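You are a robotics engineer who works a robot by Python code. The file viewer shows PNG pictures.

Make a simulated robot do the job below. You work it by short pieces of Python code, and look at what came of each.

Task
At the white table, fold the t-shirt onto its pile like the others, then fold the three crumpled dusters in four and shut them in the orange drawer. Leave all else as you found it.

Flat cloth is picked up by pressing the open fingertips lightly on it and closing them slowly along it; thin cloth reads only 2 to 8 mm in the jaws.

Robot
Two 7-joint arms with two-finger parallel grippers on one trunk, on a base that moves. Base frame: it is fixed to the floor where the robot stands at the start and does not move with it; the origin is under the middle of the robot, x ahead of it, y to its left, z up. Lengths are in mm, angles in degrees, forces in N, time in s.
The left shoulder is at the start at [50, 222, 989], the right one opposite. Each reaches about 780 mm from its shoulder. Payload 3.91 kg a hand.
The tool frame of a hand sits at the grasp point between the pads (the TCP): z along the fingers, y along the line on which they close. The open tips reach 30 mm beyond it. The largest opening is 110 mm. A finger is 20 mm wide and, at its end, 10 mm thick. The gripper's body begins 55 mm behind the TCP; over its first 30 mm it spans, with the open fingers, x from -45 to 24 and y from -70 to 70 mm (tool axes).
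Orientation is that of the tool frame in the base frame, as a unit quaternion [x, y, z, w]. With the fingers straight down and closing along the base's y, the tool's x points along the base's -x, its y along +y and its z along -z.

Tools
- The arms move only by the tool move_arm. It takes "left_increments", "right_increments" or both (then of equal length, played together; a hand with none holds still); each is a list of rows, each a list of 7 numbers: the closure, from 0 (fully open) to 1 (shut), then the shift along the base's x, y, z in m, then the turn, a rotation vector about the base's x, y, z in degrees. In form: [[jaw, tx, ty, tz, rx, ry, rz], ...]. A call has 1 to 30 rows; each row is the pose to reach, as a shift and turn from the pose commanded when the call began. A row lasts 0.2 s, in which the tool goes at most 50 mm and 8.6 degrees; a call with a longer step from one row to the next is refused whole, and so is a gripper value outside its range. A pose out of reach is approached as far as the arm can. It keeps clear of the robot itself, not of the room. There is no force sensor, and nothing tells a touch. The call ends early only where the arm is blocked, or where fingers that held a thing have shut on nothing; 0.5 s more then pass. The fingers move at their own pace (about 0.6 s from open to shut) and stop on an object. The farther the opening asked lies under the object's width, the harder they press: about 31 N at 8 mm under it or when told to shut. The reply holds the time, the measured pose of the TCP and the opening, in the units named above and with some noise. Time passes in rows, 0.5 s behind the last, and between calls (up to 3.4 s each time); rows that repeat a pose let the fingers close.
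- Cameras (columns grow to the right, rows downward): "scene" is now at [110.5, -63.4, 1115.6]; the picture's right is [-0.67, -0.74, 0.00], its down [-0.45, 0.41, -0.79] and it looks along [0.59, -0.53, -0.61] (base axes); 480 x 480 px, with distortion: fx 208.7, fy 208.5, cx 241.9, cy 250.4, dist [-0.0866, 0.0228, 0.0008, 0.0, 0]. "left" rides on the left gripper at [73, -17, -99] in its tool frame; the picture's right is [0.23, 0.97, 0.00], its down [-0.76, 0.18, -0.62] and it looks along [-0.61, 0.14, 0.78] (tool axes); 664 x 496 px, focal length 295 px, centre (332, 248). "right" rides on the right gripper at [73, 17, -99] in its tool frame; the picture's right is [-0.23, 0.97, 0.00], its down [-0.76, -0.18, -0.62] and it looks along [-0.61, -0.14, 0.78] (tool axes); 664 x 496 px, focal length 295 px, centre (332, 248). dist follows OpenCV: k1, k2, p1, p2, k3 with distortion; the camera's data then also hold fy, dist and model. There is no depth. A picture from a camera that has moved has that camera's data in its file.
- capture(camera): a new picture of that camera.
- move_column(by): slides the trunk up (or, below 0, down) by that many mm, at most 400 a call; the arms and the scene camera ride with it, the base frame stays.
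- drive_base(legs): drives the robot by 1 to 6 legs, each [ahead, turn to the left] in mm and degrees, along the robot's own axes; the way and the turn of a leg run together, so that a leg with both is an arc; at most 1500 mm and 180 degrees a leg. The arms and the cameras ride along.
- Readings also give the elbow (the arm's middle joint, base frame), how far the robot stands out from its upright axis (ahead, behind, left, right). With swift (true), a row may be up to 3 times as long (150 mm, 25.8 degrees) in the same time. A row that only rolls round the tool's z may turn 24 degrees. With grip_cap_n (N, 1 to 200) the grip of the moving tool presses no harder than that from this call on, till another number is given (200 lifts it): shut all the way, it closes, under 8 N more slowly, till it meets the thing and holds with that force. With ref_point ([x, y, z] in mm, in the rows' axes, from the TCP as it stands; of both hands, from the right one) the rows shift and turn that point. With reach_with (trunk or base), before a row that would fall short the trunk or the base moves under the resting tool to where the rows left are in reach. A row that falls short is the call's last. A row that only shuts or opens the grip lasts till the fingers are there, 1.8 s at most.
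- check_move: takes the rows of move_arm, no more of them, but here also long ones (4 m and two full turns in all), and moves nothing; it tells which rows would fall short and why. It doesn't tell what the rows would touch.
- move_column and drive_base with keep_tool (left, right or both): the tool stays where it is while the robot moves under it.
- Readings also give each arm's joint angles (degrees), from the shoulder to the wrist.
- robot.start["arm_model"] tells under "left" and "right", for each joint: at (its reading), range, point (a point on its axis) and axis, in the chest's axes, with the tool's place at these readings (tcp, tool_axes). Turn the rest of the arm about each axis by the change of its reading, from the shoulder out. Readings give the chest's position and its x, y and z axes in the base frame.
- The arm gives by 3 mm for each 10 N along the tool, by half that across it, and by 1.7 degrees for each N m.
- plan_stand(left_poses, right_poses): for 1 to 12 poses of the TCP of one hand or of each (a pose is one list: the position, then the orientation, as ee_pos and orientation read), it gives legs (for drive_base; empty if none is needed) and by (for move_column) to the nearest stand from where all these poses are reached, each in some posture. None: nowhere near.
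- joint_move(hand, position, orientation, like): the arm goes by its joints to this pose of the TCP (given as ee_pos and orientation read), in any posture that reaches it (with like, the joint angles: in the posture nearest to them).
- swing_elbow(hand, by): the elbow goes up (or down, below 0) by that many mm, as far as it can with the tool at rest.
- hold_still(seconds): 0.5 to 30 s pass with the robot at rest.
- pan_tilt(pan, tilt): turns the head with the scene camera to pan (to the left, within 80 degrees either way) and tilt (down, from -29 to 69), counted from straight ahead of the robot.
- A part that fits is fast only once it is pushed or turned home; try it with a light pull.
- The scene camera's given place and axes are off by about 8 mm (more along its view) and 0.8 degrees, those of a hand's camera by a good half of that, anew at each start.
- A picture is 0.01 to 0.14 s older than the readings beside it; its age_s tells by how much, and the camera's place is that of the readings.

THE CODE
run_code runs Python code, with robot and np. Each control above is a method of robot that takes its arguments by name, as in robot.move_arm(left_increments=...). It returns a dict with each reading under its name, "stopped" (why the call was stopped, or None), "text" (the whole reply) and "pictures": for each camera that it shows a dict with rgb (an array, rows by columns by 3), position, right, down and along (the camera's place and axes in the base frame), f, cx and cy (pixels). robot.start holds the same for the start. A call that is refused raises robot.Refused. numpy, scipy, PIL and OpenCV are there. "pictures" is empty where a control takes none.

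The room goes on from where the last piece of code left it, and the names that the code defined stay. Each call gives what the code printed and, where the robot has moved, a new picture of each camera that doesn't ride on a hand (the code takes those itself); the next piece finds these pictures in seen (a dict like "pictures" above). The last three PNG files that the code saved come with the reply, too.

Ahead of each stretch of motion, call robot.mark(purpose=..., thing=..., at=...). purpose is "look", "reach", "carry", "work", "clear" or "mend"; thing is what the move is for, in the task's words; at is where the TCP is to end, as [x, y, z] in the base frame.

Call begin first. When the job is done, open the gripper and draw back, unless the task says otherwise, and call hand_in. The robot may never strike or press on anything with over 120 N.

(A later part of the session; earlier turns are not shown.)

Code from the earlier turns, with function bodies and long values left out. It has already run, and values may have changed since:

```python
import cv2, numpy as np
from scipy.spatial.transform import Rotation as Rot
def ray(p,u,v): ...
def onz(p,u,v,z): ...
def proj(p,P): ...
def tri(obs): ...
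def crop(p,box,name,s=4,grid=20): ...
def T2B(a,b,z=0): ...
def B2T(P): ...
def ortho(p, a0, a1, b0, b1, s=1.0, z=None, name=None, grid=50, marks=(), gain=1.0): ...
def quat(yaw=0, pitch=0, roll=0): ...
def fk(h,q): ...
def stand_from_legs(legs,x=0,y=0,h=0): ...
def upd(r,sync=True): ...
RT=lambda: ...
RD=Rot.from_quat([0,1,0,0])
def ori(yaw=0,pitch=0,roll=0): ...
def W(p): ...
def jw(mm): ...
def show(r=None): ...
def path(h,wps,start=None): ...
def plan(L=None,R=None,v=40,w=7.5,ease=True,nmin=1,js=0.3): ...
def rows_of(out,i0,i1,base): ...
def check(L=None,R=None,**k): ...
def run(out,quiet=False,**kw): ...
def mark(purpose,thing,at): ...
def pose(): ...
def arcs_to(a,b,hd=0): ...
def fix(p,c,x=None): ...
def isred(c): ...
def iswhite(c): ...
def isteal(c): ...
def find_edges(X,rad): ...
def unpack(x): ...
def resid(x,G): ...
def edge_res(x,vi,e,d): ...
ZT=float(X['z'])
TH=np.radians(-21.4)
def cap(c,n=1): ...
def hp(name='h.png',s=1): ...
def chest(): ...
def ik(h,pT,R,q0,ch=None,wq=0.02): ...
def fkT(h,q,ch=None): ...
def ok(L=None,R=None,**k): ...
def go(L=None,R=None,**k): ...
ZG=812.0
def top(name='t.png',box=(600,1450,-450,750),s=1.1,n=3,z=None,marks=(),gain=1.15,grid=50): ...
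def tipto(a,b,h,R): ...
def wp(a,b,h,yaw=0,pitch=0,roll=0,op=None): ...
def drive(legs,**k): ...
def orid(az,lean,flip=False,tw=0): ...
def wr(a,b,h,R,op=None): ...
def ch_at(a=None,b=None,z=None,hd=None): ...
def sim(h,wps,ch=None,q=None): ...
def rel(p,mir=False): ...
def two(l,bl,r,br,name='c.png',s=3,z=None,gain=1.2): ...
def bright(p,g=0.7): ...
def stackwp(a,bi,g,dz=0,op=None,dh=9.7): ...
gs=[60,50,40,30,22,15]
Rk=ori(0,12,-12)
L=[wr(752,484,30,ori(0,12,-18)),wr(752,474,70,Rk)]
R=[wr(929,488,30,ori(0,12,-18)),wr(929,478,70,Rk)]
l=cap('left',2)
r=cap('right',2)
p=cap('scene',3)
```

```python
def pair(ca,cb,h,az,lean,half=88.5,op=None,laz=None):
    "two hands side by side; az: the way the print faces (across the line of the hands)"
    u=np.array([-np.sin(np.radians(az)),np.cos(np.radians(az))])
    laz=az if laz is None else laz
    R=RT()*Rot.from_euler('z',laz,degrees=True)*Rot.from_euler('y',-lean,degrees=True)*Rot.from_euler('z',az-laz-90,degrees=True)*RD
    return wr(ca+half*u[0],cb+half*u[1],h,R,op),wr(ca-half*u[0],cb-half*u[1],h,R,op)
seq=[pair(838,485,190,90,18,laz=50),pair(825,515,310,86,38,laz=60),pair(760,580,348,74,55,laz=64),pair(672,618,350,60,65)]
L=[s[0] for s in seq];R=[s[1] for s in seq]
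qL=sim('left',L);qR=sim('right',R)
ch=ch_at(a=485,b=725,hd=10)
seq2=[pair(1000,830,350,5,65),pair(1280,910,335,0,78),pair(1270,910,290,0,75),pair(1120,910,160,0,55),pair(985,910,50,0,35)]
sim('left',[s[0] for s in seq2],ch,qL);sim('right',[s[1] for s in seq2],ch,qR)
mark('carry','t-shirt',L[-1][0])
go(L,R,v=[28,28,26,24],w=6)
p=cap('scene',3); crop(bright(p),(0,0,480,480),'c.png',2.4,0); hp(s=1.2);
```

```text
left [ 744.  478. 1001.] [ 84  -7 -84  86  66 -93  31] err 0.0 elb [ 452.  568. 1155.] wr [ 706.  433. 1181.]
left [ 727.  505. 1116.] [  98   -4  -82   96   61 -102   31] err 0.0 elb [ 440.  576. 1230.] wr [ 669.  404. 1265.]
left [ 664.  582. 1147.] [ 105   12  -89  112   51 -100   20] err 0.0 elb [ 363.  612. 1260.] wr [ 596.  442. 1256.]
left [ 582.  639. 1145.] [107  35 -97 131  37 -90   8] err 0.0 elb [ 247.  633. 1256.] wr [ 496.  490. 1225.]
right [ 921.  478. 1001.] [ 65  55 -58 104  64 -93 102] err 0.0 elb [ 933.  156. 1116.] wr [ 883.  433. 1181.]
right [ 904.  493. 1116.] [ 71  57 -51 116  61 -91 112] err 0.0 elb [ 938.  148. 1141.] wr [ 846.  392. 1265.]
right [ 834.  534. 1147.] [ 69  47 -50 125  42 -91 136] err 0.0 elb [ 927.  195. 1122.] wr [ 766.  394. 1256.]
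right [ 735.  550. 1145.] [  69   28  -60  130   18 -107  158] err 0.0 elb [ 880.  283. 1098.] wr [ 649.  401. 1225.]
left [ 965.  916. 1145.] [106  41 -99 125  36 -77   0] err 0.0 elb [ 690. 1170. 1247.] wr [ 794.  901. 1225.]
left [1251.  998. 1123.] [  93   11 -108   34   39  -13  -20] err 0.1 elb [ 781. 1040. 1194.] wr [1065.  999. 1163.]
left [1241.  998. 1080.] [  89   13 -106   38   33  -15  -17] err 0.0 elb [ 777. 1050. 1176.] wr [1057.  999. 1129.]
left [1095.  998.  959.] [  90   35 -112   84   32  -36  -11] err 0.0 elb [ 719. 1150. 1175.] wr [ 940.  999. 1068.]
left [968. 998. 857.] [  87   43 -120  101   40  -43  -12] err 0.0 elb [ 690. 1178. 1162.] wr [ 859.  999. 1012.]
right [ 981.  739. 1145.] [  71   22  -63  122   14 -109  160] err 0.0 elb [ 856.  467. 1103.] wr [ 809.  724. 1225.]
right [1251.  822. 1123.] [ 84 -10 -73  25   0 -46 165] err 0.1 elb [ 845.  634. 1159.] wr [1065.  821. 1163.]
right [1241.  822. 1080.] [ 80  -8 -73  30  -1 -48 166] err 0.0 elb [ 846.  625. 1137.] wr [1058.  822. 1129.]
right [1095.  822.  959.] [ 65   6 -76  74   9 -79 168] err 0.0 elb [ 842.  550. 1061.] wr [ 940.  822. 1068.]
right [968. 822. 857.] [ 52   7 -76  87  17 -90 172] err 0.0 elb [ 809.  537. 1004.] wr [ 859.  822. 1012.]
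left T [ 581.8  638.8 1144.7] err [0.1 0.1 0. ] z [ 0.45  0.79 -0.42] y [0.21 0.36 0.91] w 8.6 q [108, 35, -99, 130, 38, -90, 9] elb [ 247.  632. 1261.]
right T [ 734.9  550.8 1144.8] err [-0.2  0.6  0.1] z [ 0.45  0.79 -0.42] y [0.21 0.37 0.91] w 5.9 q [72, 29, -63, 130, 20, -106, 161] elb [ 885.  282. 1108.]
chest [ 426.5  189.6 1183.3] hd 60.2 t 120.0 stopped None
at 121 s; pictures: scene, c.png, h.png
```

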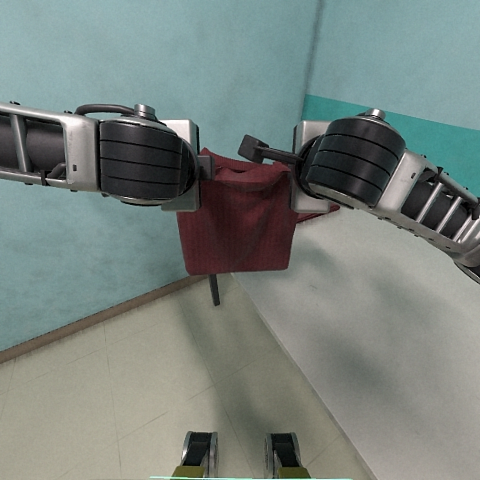

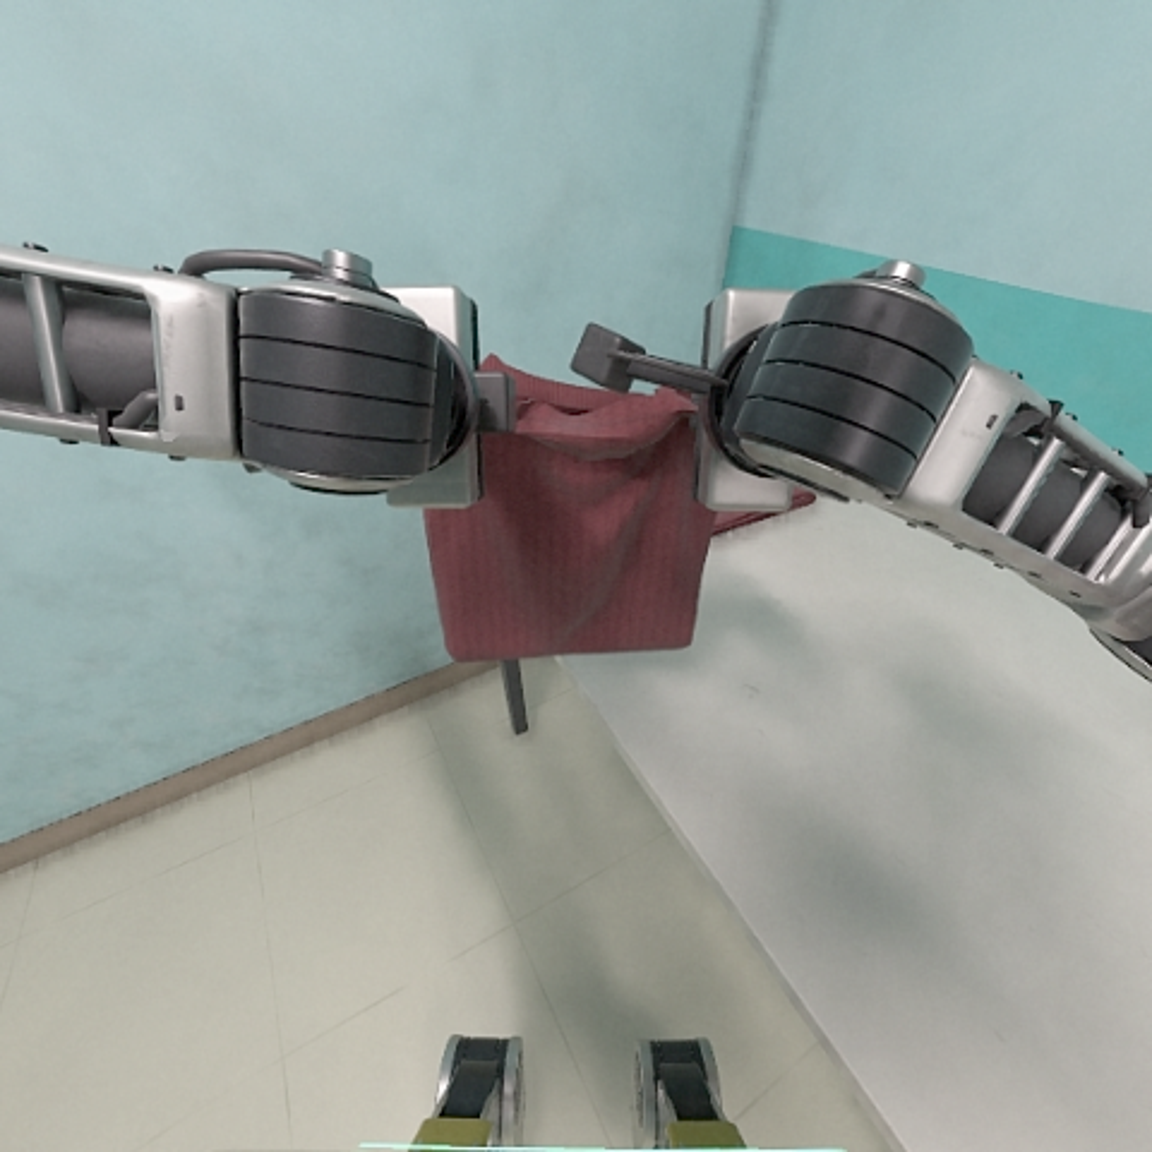

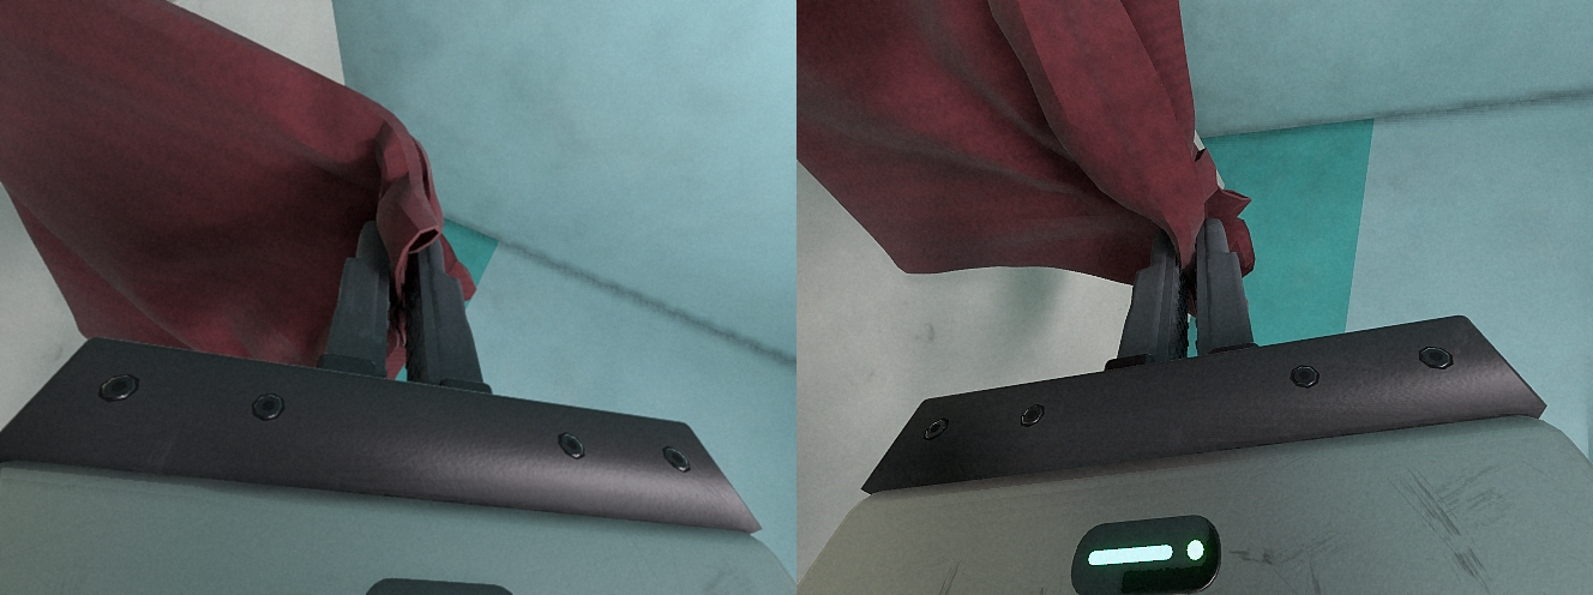

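```python
mark('carry','t-shirt',[980,810,1145])
x0_,y0_,h0_=pose(); legs=[[0,30],[490,0],[45,-80],[28,0]]
x_,y_,h_=stand_from_legs(legs,x0_,y0_,h0_); print(B2T([x_,y_,0]),h_-np.degrees(TH))
drive(legs)
p=cap('scene',3); crop(bright(p),(0,0,480,480),'c.png',2.4,0); hp(s=1.2);
```

```text
[479.18 716.36   0.  ] 10.168971914117076
left T [ 918.9  889.6 1144.4] err [0. 0. 0.] z [ 0.89  0.17 -0.43] y [0.42 0.08 0.91] w 8.6 q [108, 35, -98, 130, 38, -90, 8] elb [ 693. 1138. 1260.]
right T [ 952.4  715.8 1144.7] err [0. 0. 0.] z [ 0.89  0.17 -0.42] y [0.42 0.08 0.91] w 5.9 q [72, 29, -62, 130, 20, -107, 161] elb [ 848.  429. 1108.]
chest [ 478.   712.7 1183.3] hd 11.1 t 129.2 stopped None
at 131 s; pictures: scene, c.png, h.png
```

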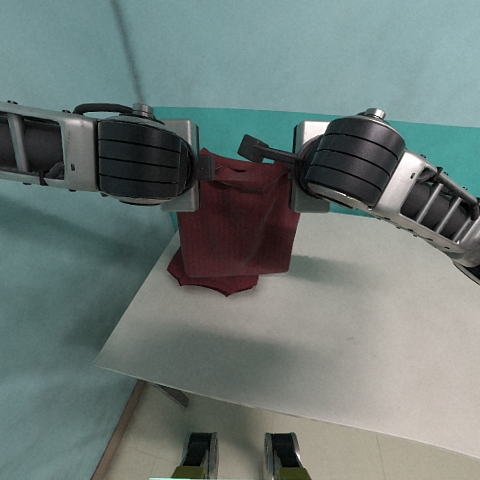

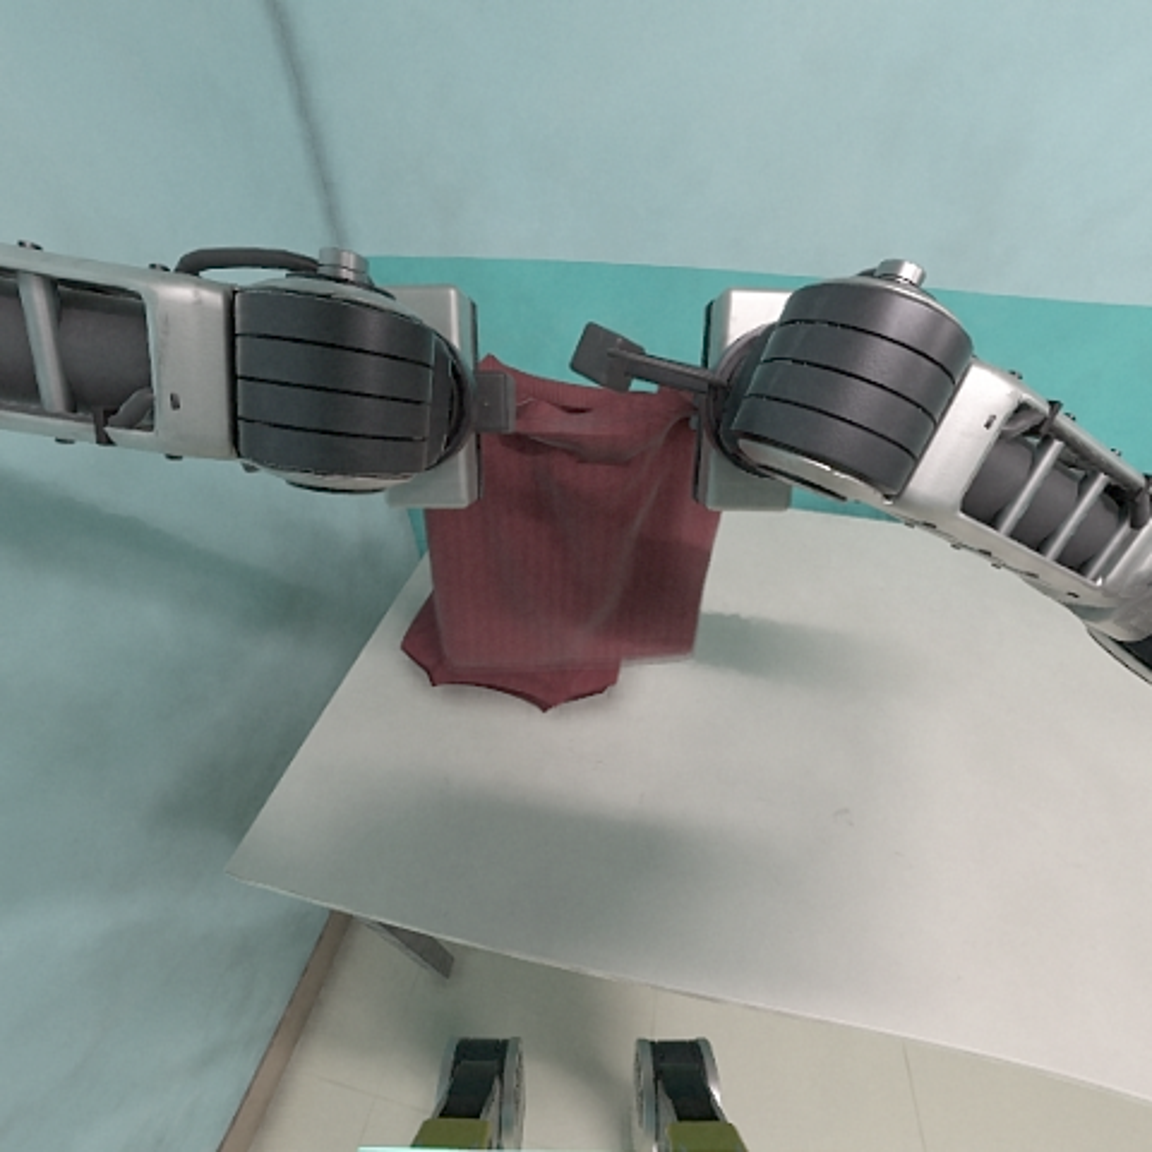

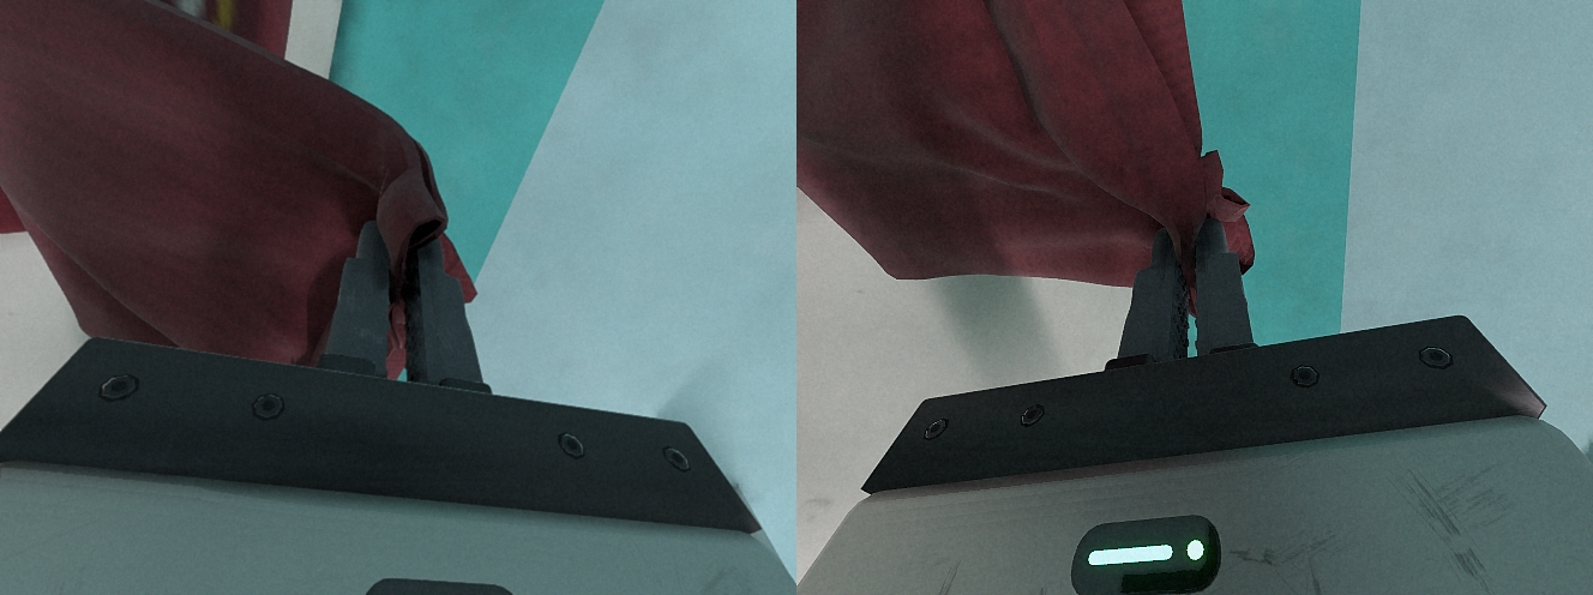

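```python
l=cap('left'); r=cap('right')
X_,res=tri([(p,289,271),(l,68,279),(r,80,231)]); print(B2T(X_)-[0,0,ZT],res)
print('bottom left',B2T(onz(p,186,275,X_[2])))
ortho(p,820,1100,700,1130,3,z=ZT+20,name='a.png',gain=1.4,grid=20)
print('wall',B2T(onz(p,[103,135],[478,381],0)))
```

```text
[966.98 687.33  89.1 ] [array([-0.97, -0.29]), array([-6.08,  1.63]), array([6.77, 0.04])]
bottom left [897.9  944.59 871.2 ]
wall [[ 379.25 1299.81    0.  ]
 [ 748.52 1364.58    0.  ]]
at 132 s; pictures: a.png
```

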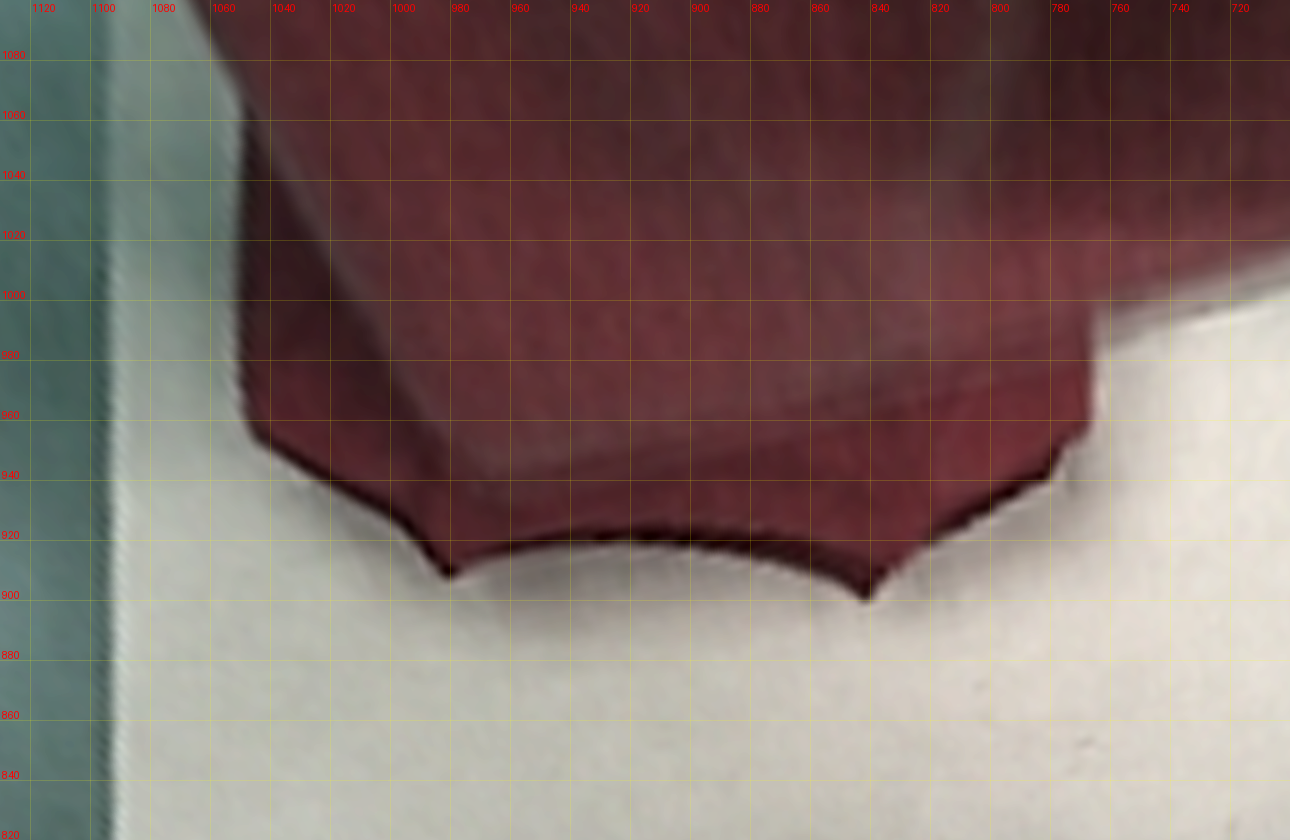

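```python
seq=[pair(1100,870,350,4,74,laz=8),pair(1230,903,338,0,82,laz=8),pair(1272,908,322,0,84,laz=8)]
L=[s[0] for s in seq];R=[s[1] for s in seq]
sim('left',L);sim('right',R)
mark('carry','t-shirt',L[-1][0])
go(L,R,v=[26,22,10],w=5)
p=cap('scene'); crop(bright(p),(120,120,360,340),'c.png',4.5,20); l,r=hp(s=1.2);
```

```text
left [1065.  954. 1140.] [ 103   36 -105  102   22  -59   -3] err 0.0 elb [ 696. 1144. 1236.] wr [ 884.  929. 1193.]
left [1201.  987. 1124.] [  94   19 -106   58   10  -34   -1] err 0.0 elb [ 752. 1072. 1198.] wr [1014.  961. 1151.]
left [1242.  992. 1107.] [  88    7 -105   32    5  -21    2] err 0.0 elb [ 773. 1012. 1169.] wr [1055.  966. 1127.]
right [1078.  778. 1140.] [ 74  19 -68  99   6 -84 163] err 0.0 elb [ 858.  479. 1109.] wr [ 897.  752. 1193.]
right [1201.  810. 1124.] [ 76   7 -70  60  -6 -55 172] err 0.0 elb [ 858.  544. 1117.] wr [1014.  784. 1151.]
right [1242.  815. 1107.] [ 74  -3 -59  39 -18 -40 172] err 0.0 elb [ 846.  591. 1110.] wr [1055.  789. 1127.]
left T [1241.9  992.1 1107. ] err [-0.5 -0.3 -0.1] z [ 0.98  0.14 -0.11] y [ 0.12 -0.12  0.98] w 8.2 q [88, 7, -102, 32, 4, -22, -1] elb [ 773. 1013. 1167.]
right T [1242.2  815.5 1107.3] err [-0.3  0.1  0.2] z [ 0.98  0.14 -0.11] y [ 0.12 -0.12  0.98] w 5.9 q [69, -7, -42, 39, -30, -38, 163] elb [ 834.  606. 1092.]
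chest [ 477.7  712.7 1183.3] hd 11.1 t 136.4 stopped None
at 138 s; pictures: scene, c.png, h.png
```

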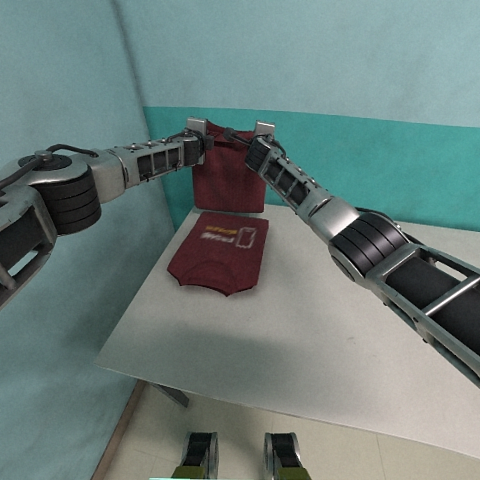

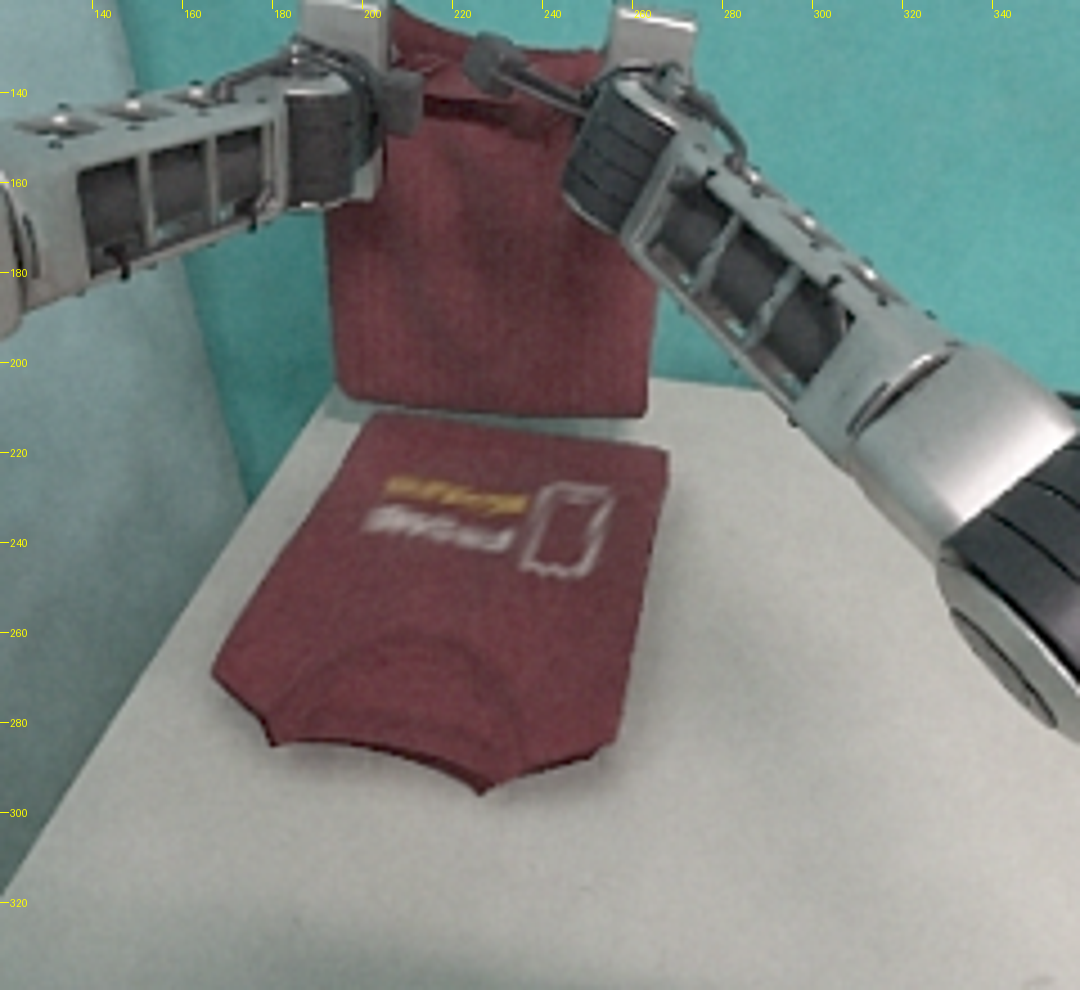

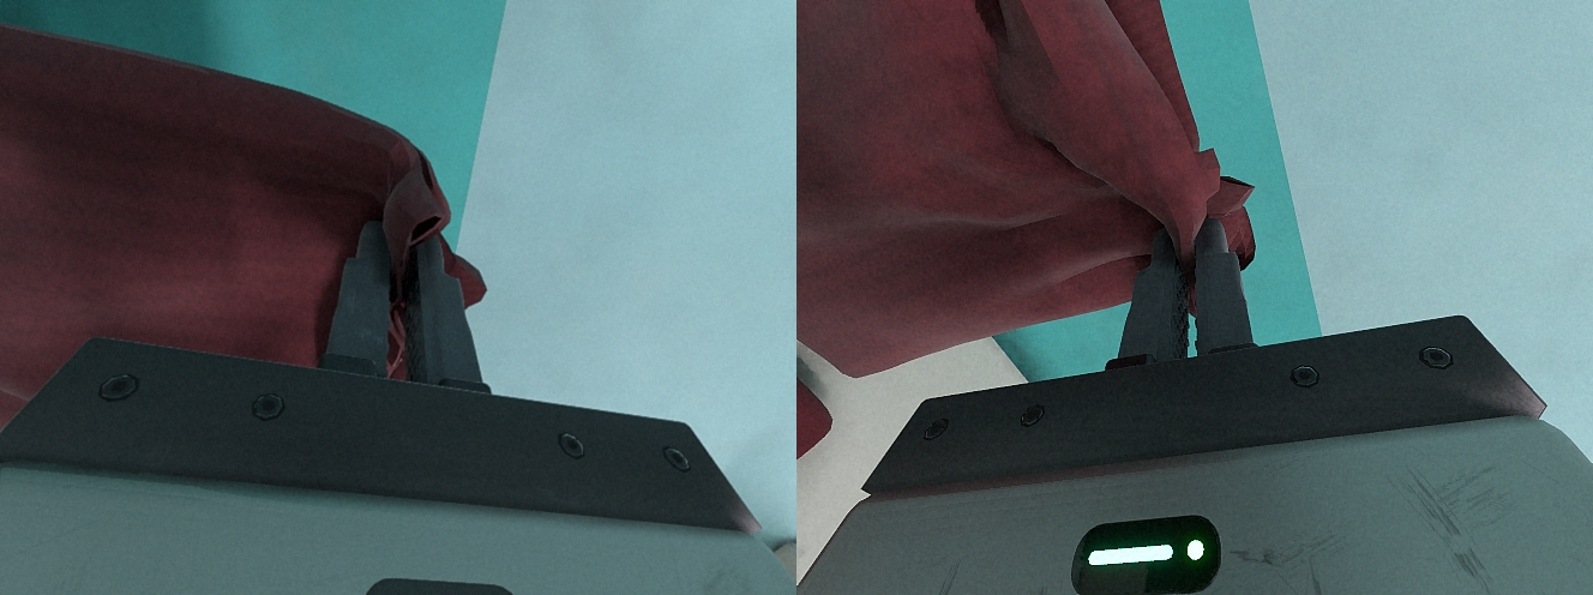

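```python
p=cap('scene'); r=cap('right')
crop(bright(p),(180,185,290,235),'a.png',10,10); crop(bright(r),(0,250,150,400),'b.png',5,10)
for z in [ZT+25]:
    print('pile far corners',B2T(onz(p,[202,268],[211.5,220],z)))
for a in [1260,1280,1300]:
    out=[]
    for u,v in[(195,208),(263.5,211.5)]:
        d=B2T(ray(p,u,v)[0]); o=B2T(p['position']); t=(a-o[0])/d[0]; out.append((o+t*d-[0,0,ZT]).round().tolist())
    print(out)
print(tri([(p,263.5,211.5),(r,47,314)]), B2T(tri([(p,263.5,211.5),(r,47,314)])[0])-[0,0,ZT])
print(B2T(tri([(p,268,220),(r,29,348)])[0])-[0,0,ZT])
```

```text
pile far corners [[1268.77 1039.45  807.1 ]
 [1266.99  767.82  807.1 ]]
[[1260.0, 1064.0, 44.0], [1260.0, 788.0, 66.0]]
[[1280.0, 1073.0, 30.0], [1280.0, 789.0, 53.0]]
[[1300.0, 1083.0, 16.0], [1300.0, 791.0, 39.0]]
(array([1473.77,  271.21,  838.72]), [array([-0.36,  0.14]), array([2.23, 0.58])]) [1273.2   790.25   56.62]
[1258.45  769.48   29.83]
at 138 s; pictures: a.png, b.png
```

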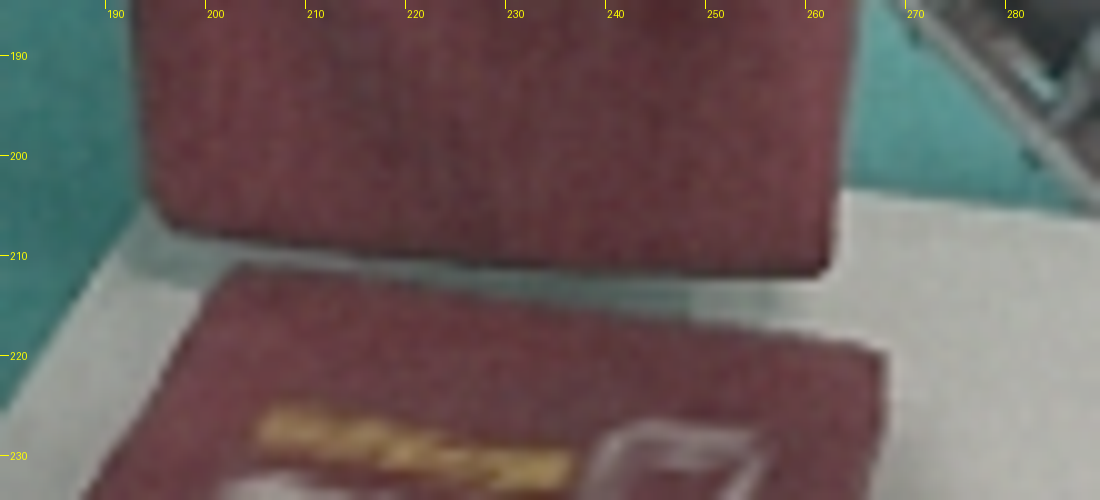

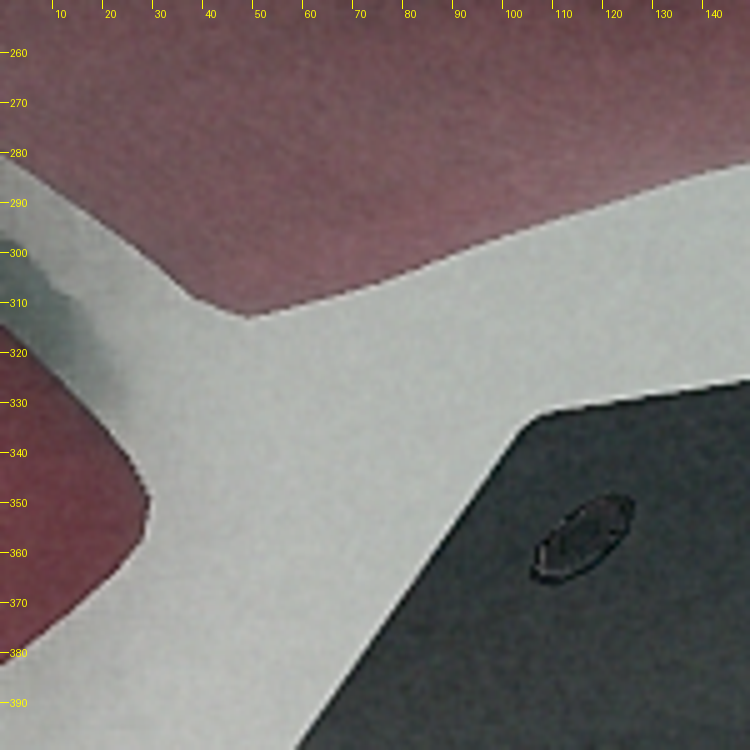

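```python
seq=[pair(1262,894,300,0,82,laz=8),pair(1192,896,250,0,74,laz=7),pair(1112,900,170,0,62,laz=5),pair(1047,903,102,0,52,laz=3),pair(1003,906,54,0,45,laz=0)]
L=[s[0] for s in seq];R=[s[1] for s in seq]
mark('carry','t-shirt',L[-1][0])
go(L,R,v=[8,20,22,20,14],w=5)
p=top(box=(820,1350,680,1130),s=2,z=ZT+38,gain=1.5); l,r=hp(s=1.2);
```

```text
left T [981.5 994.3 858.7] err [-0.3 -0.2  1.5] z [ 0.71  0.   -0.7 ] y [0.7  0.   0.71] w 8.2 q [81, 43, -116, 98, 22, -41, -4] elb [ 671. 1168. 1140.]
right T [981.4 817.8 858. ] err [-0.4  0.3  0.8] z [ 0.71 -0.   -0.7 ] y [0.7  0.   0.71] w 5.9 q [27, -6, -47, 84, -23, -82, 147] elb [704. 575. 928.]
chest [ 477.5  712.8 1184.3] hd 11.1 t 143.5 stopped None
at 145 s; pictures: scene, t.png, h.png
```

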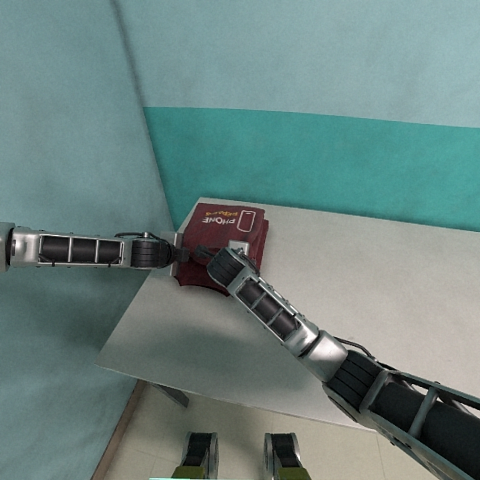

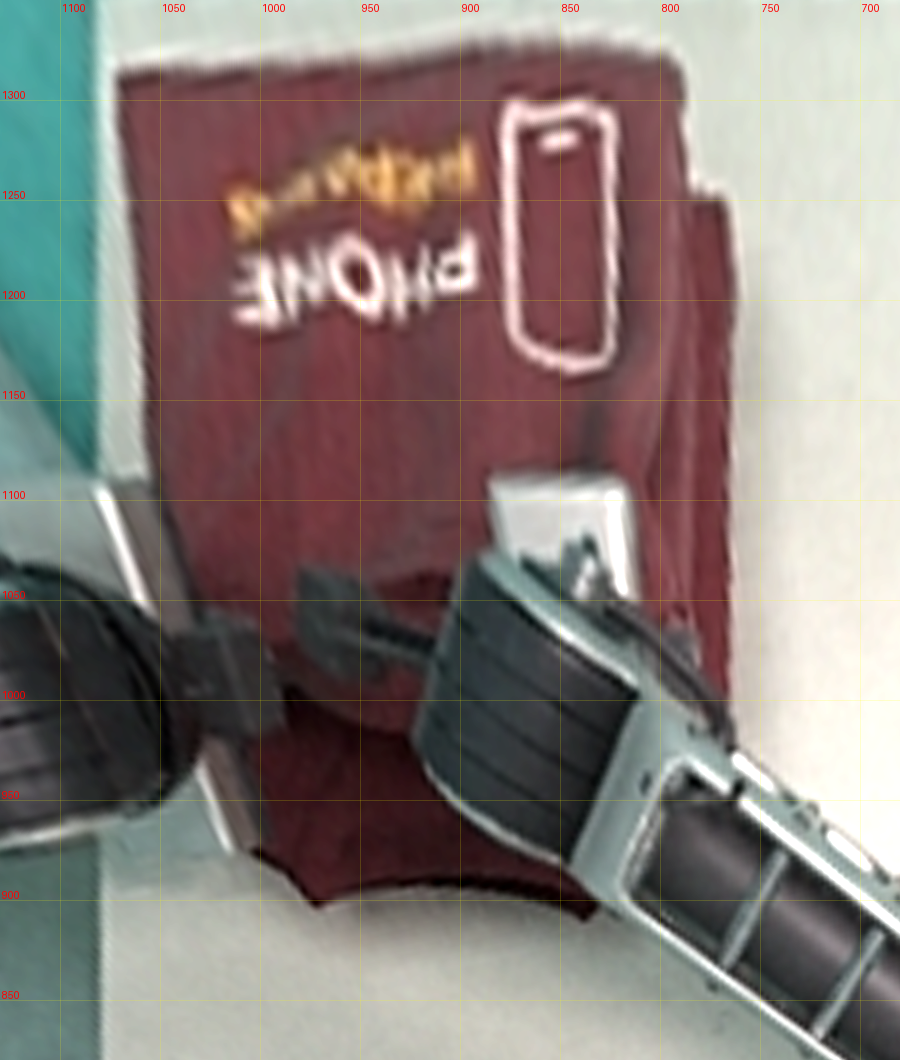

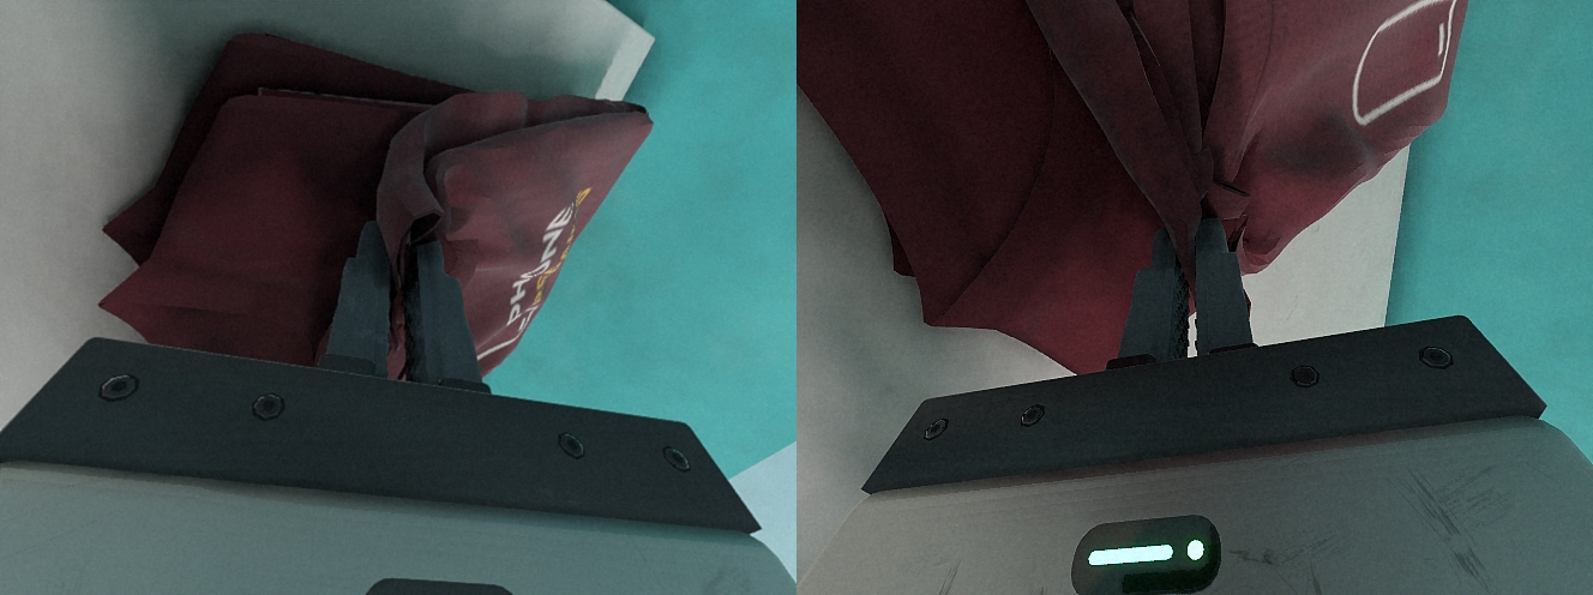

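```python
p=cap('scene',3); l=cap('left',2); r=cap('right',2)
crop(bright(p),(160,190,290,300),'a.png',9,10); crop(bright(l),(60,0,580,330),'b.png',2.5,20); crop(bright(r),(300,0,600,260),'c.png',3,20)
X_,res=tri([(p,199.5,203),(l,543,100)]); print(B2T(X_)-[0,0,ZT],res)
```

```text
[1272.79 1047.85   64.57] [array([-0.3 , -0.35]), array([-2.33,  0.92])]
at 145 s; pictures: a.png, b.png, c.png
```

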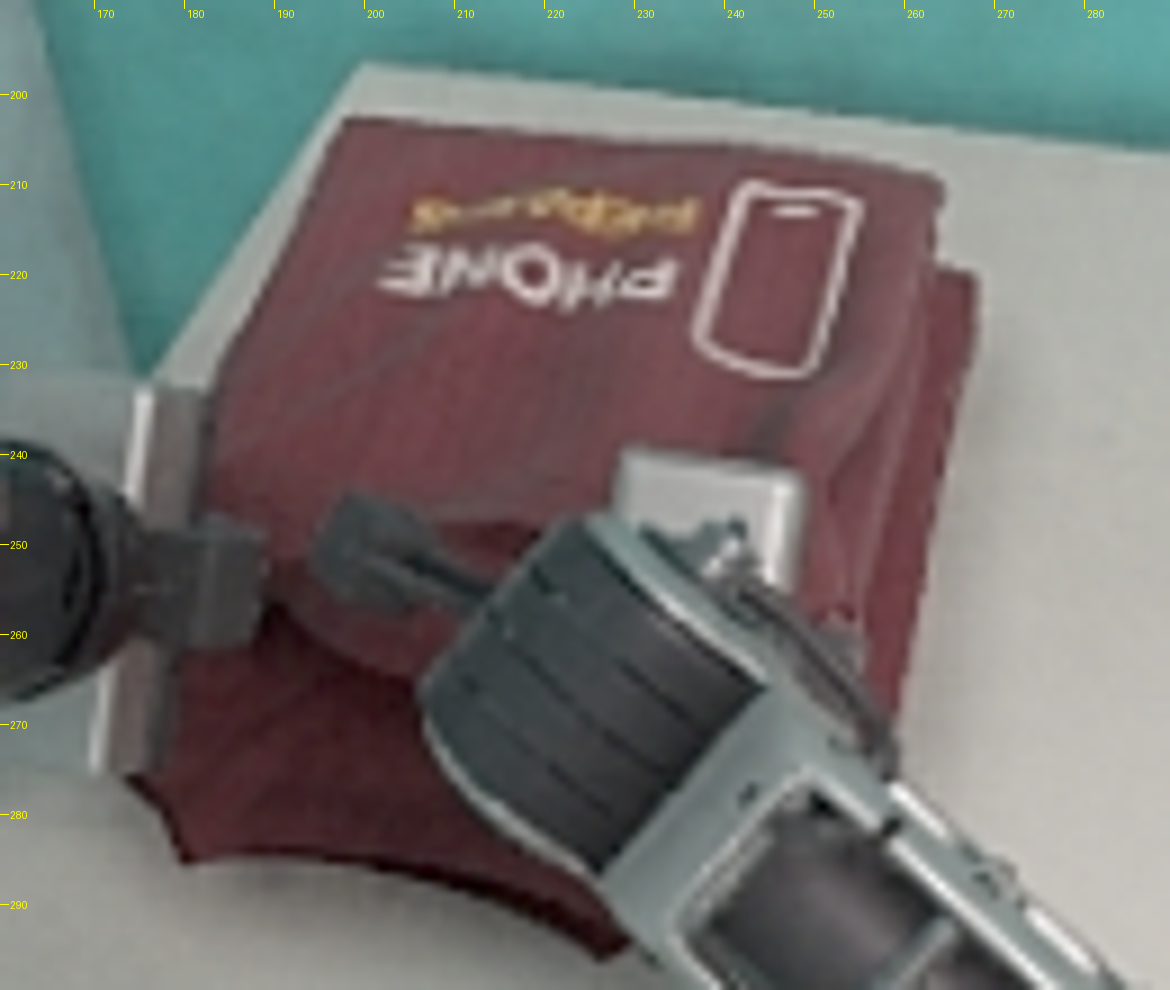

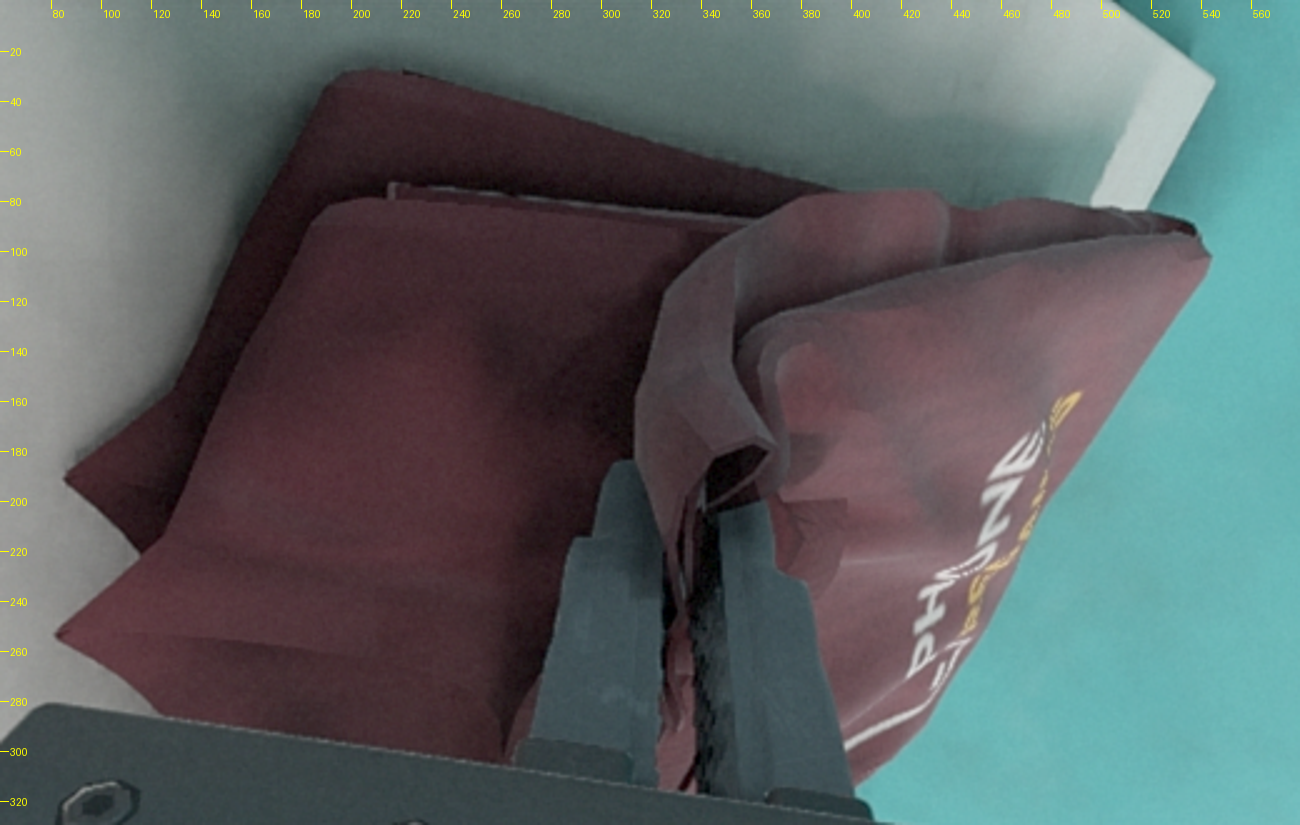

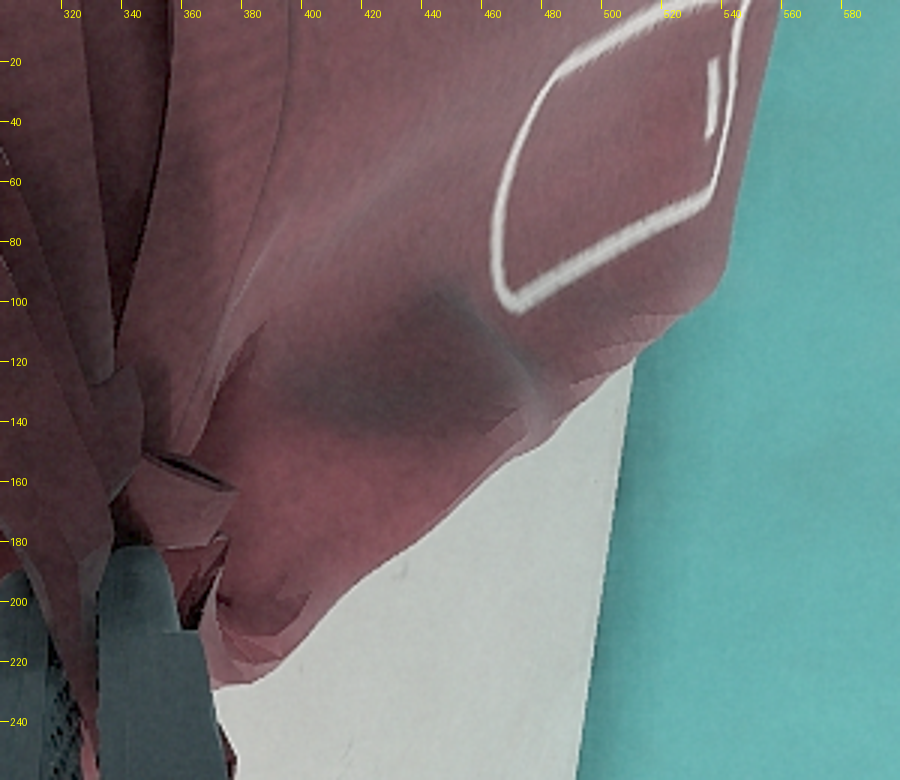

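```python
for uv1,uv2 in [((180,285),(82,254))]:
    X_,res=tri([(p,*uv1),(l,*uv2)]); print(B2T(X_)-[0,0,ZT],res)
seq=[pair(1000,905,57,0,38,op=22),pair(992,905,62,0,24,op=42)]
L=[s[0] for s in seq];R=[s[1] for s in seq]
mark('clear','t-shirt',L[-1][0])
go(L,R,v=8,w=5,js=0.1)
p=cap('scene',3); l=cap('left',2); r=cap('right',2)
crop(bright(l),(60,0,580,330),'b.png',2.5,20); crop(bright(r),(60,0,580,330),'c.png',2.5,20)
```

```text
[907.9  979.65  23.45] [array([ 0.14, -0.17]), array([-2.05, -0.35])]
left T [979.8 993.7 872.5] err [-0.   0.2  1.1] z [ 0.41  0.01 -0.91] y [ 0.91 -0.    0.41] w 42.1 q [94, 35, -123, 90, 71, -44, -34] elb [ 703. 1142. 1191.]
right T [979.3 816.8 871.8] err [-0.5  0.3  0.4] z [ 0.41  0.   -0.91] y [ 0.91 -0.    0.41] w 41.7 q [34, -12, -35, 79, -7, -97, 136] elb [727. 607. 951.]
chest [ 477.5  712.8 1183.2] hd 11.1 t 146.2 stopped None
at 147 s; pictures: scene, b.png, c.png
```

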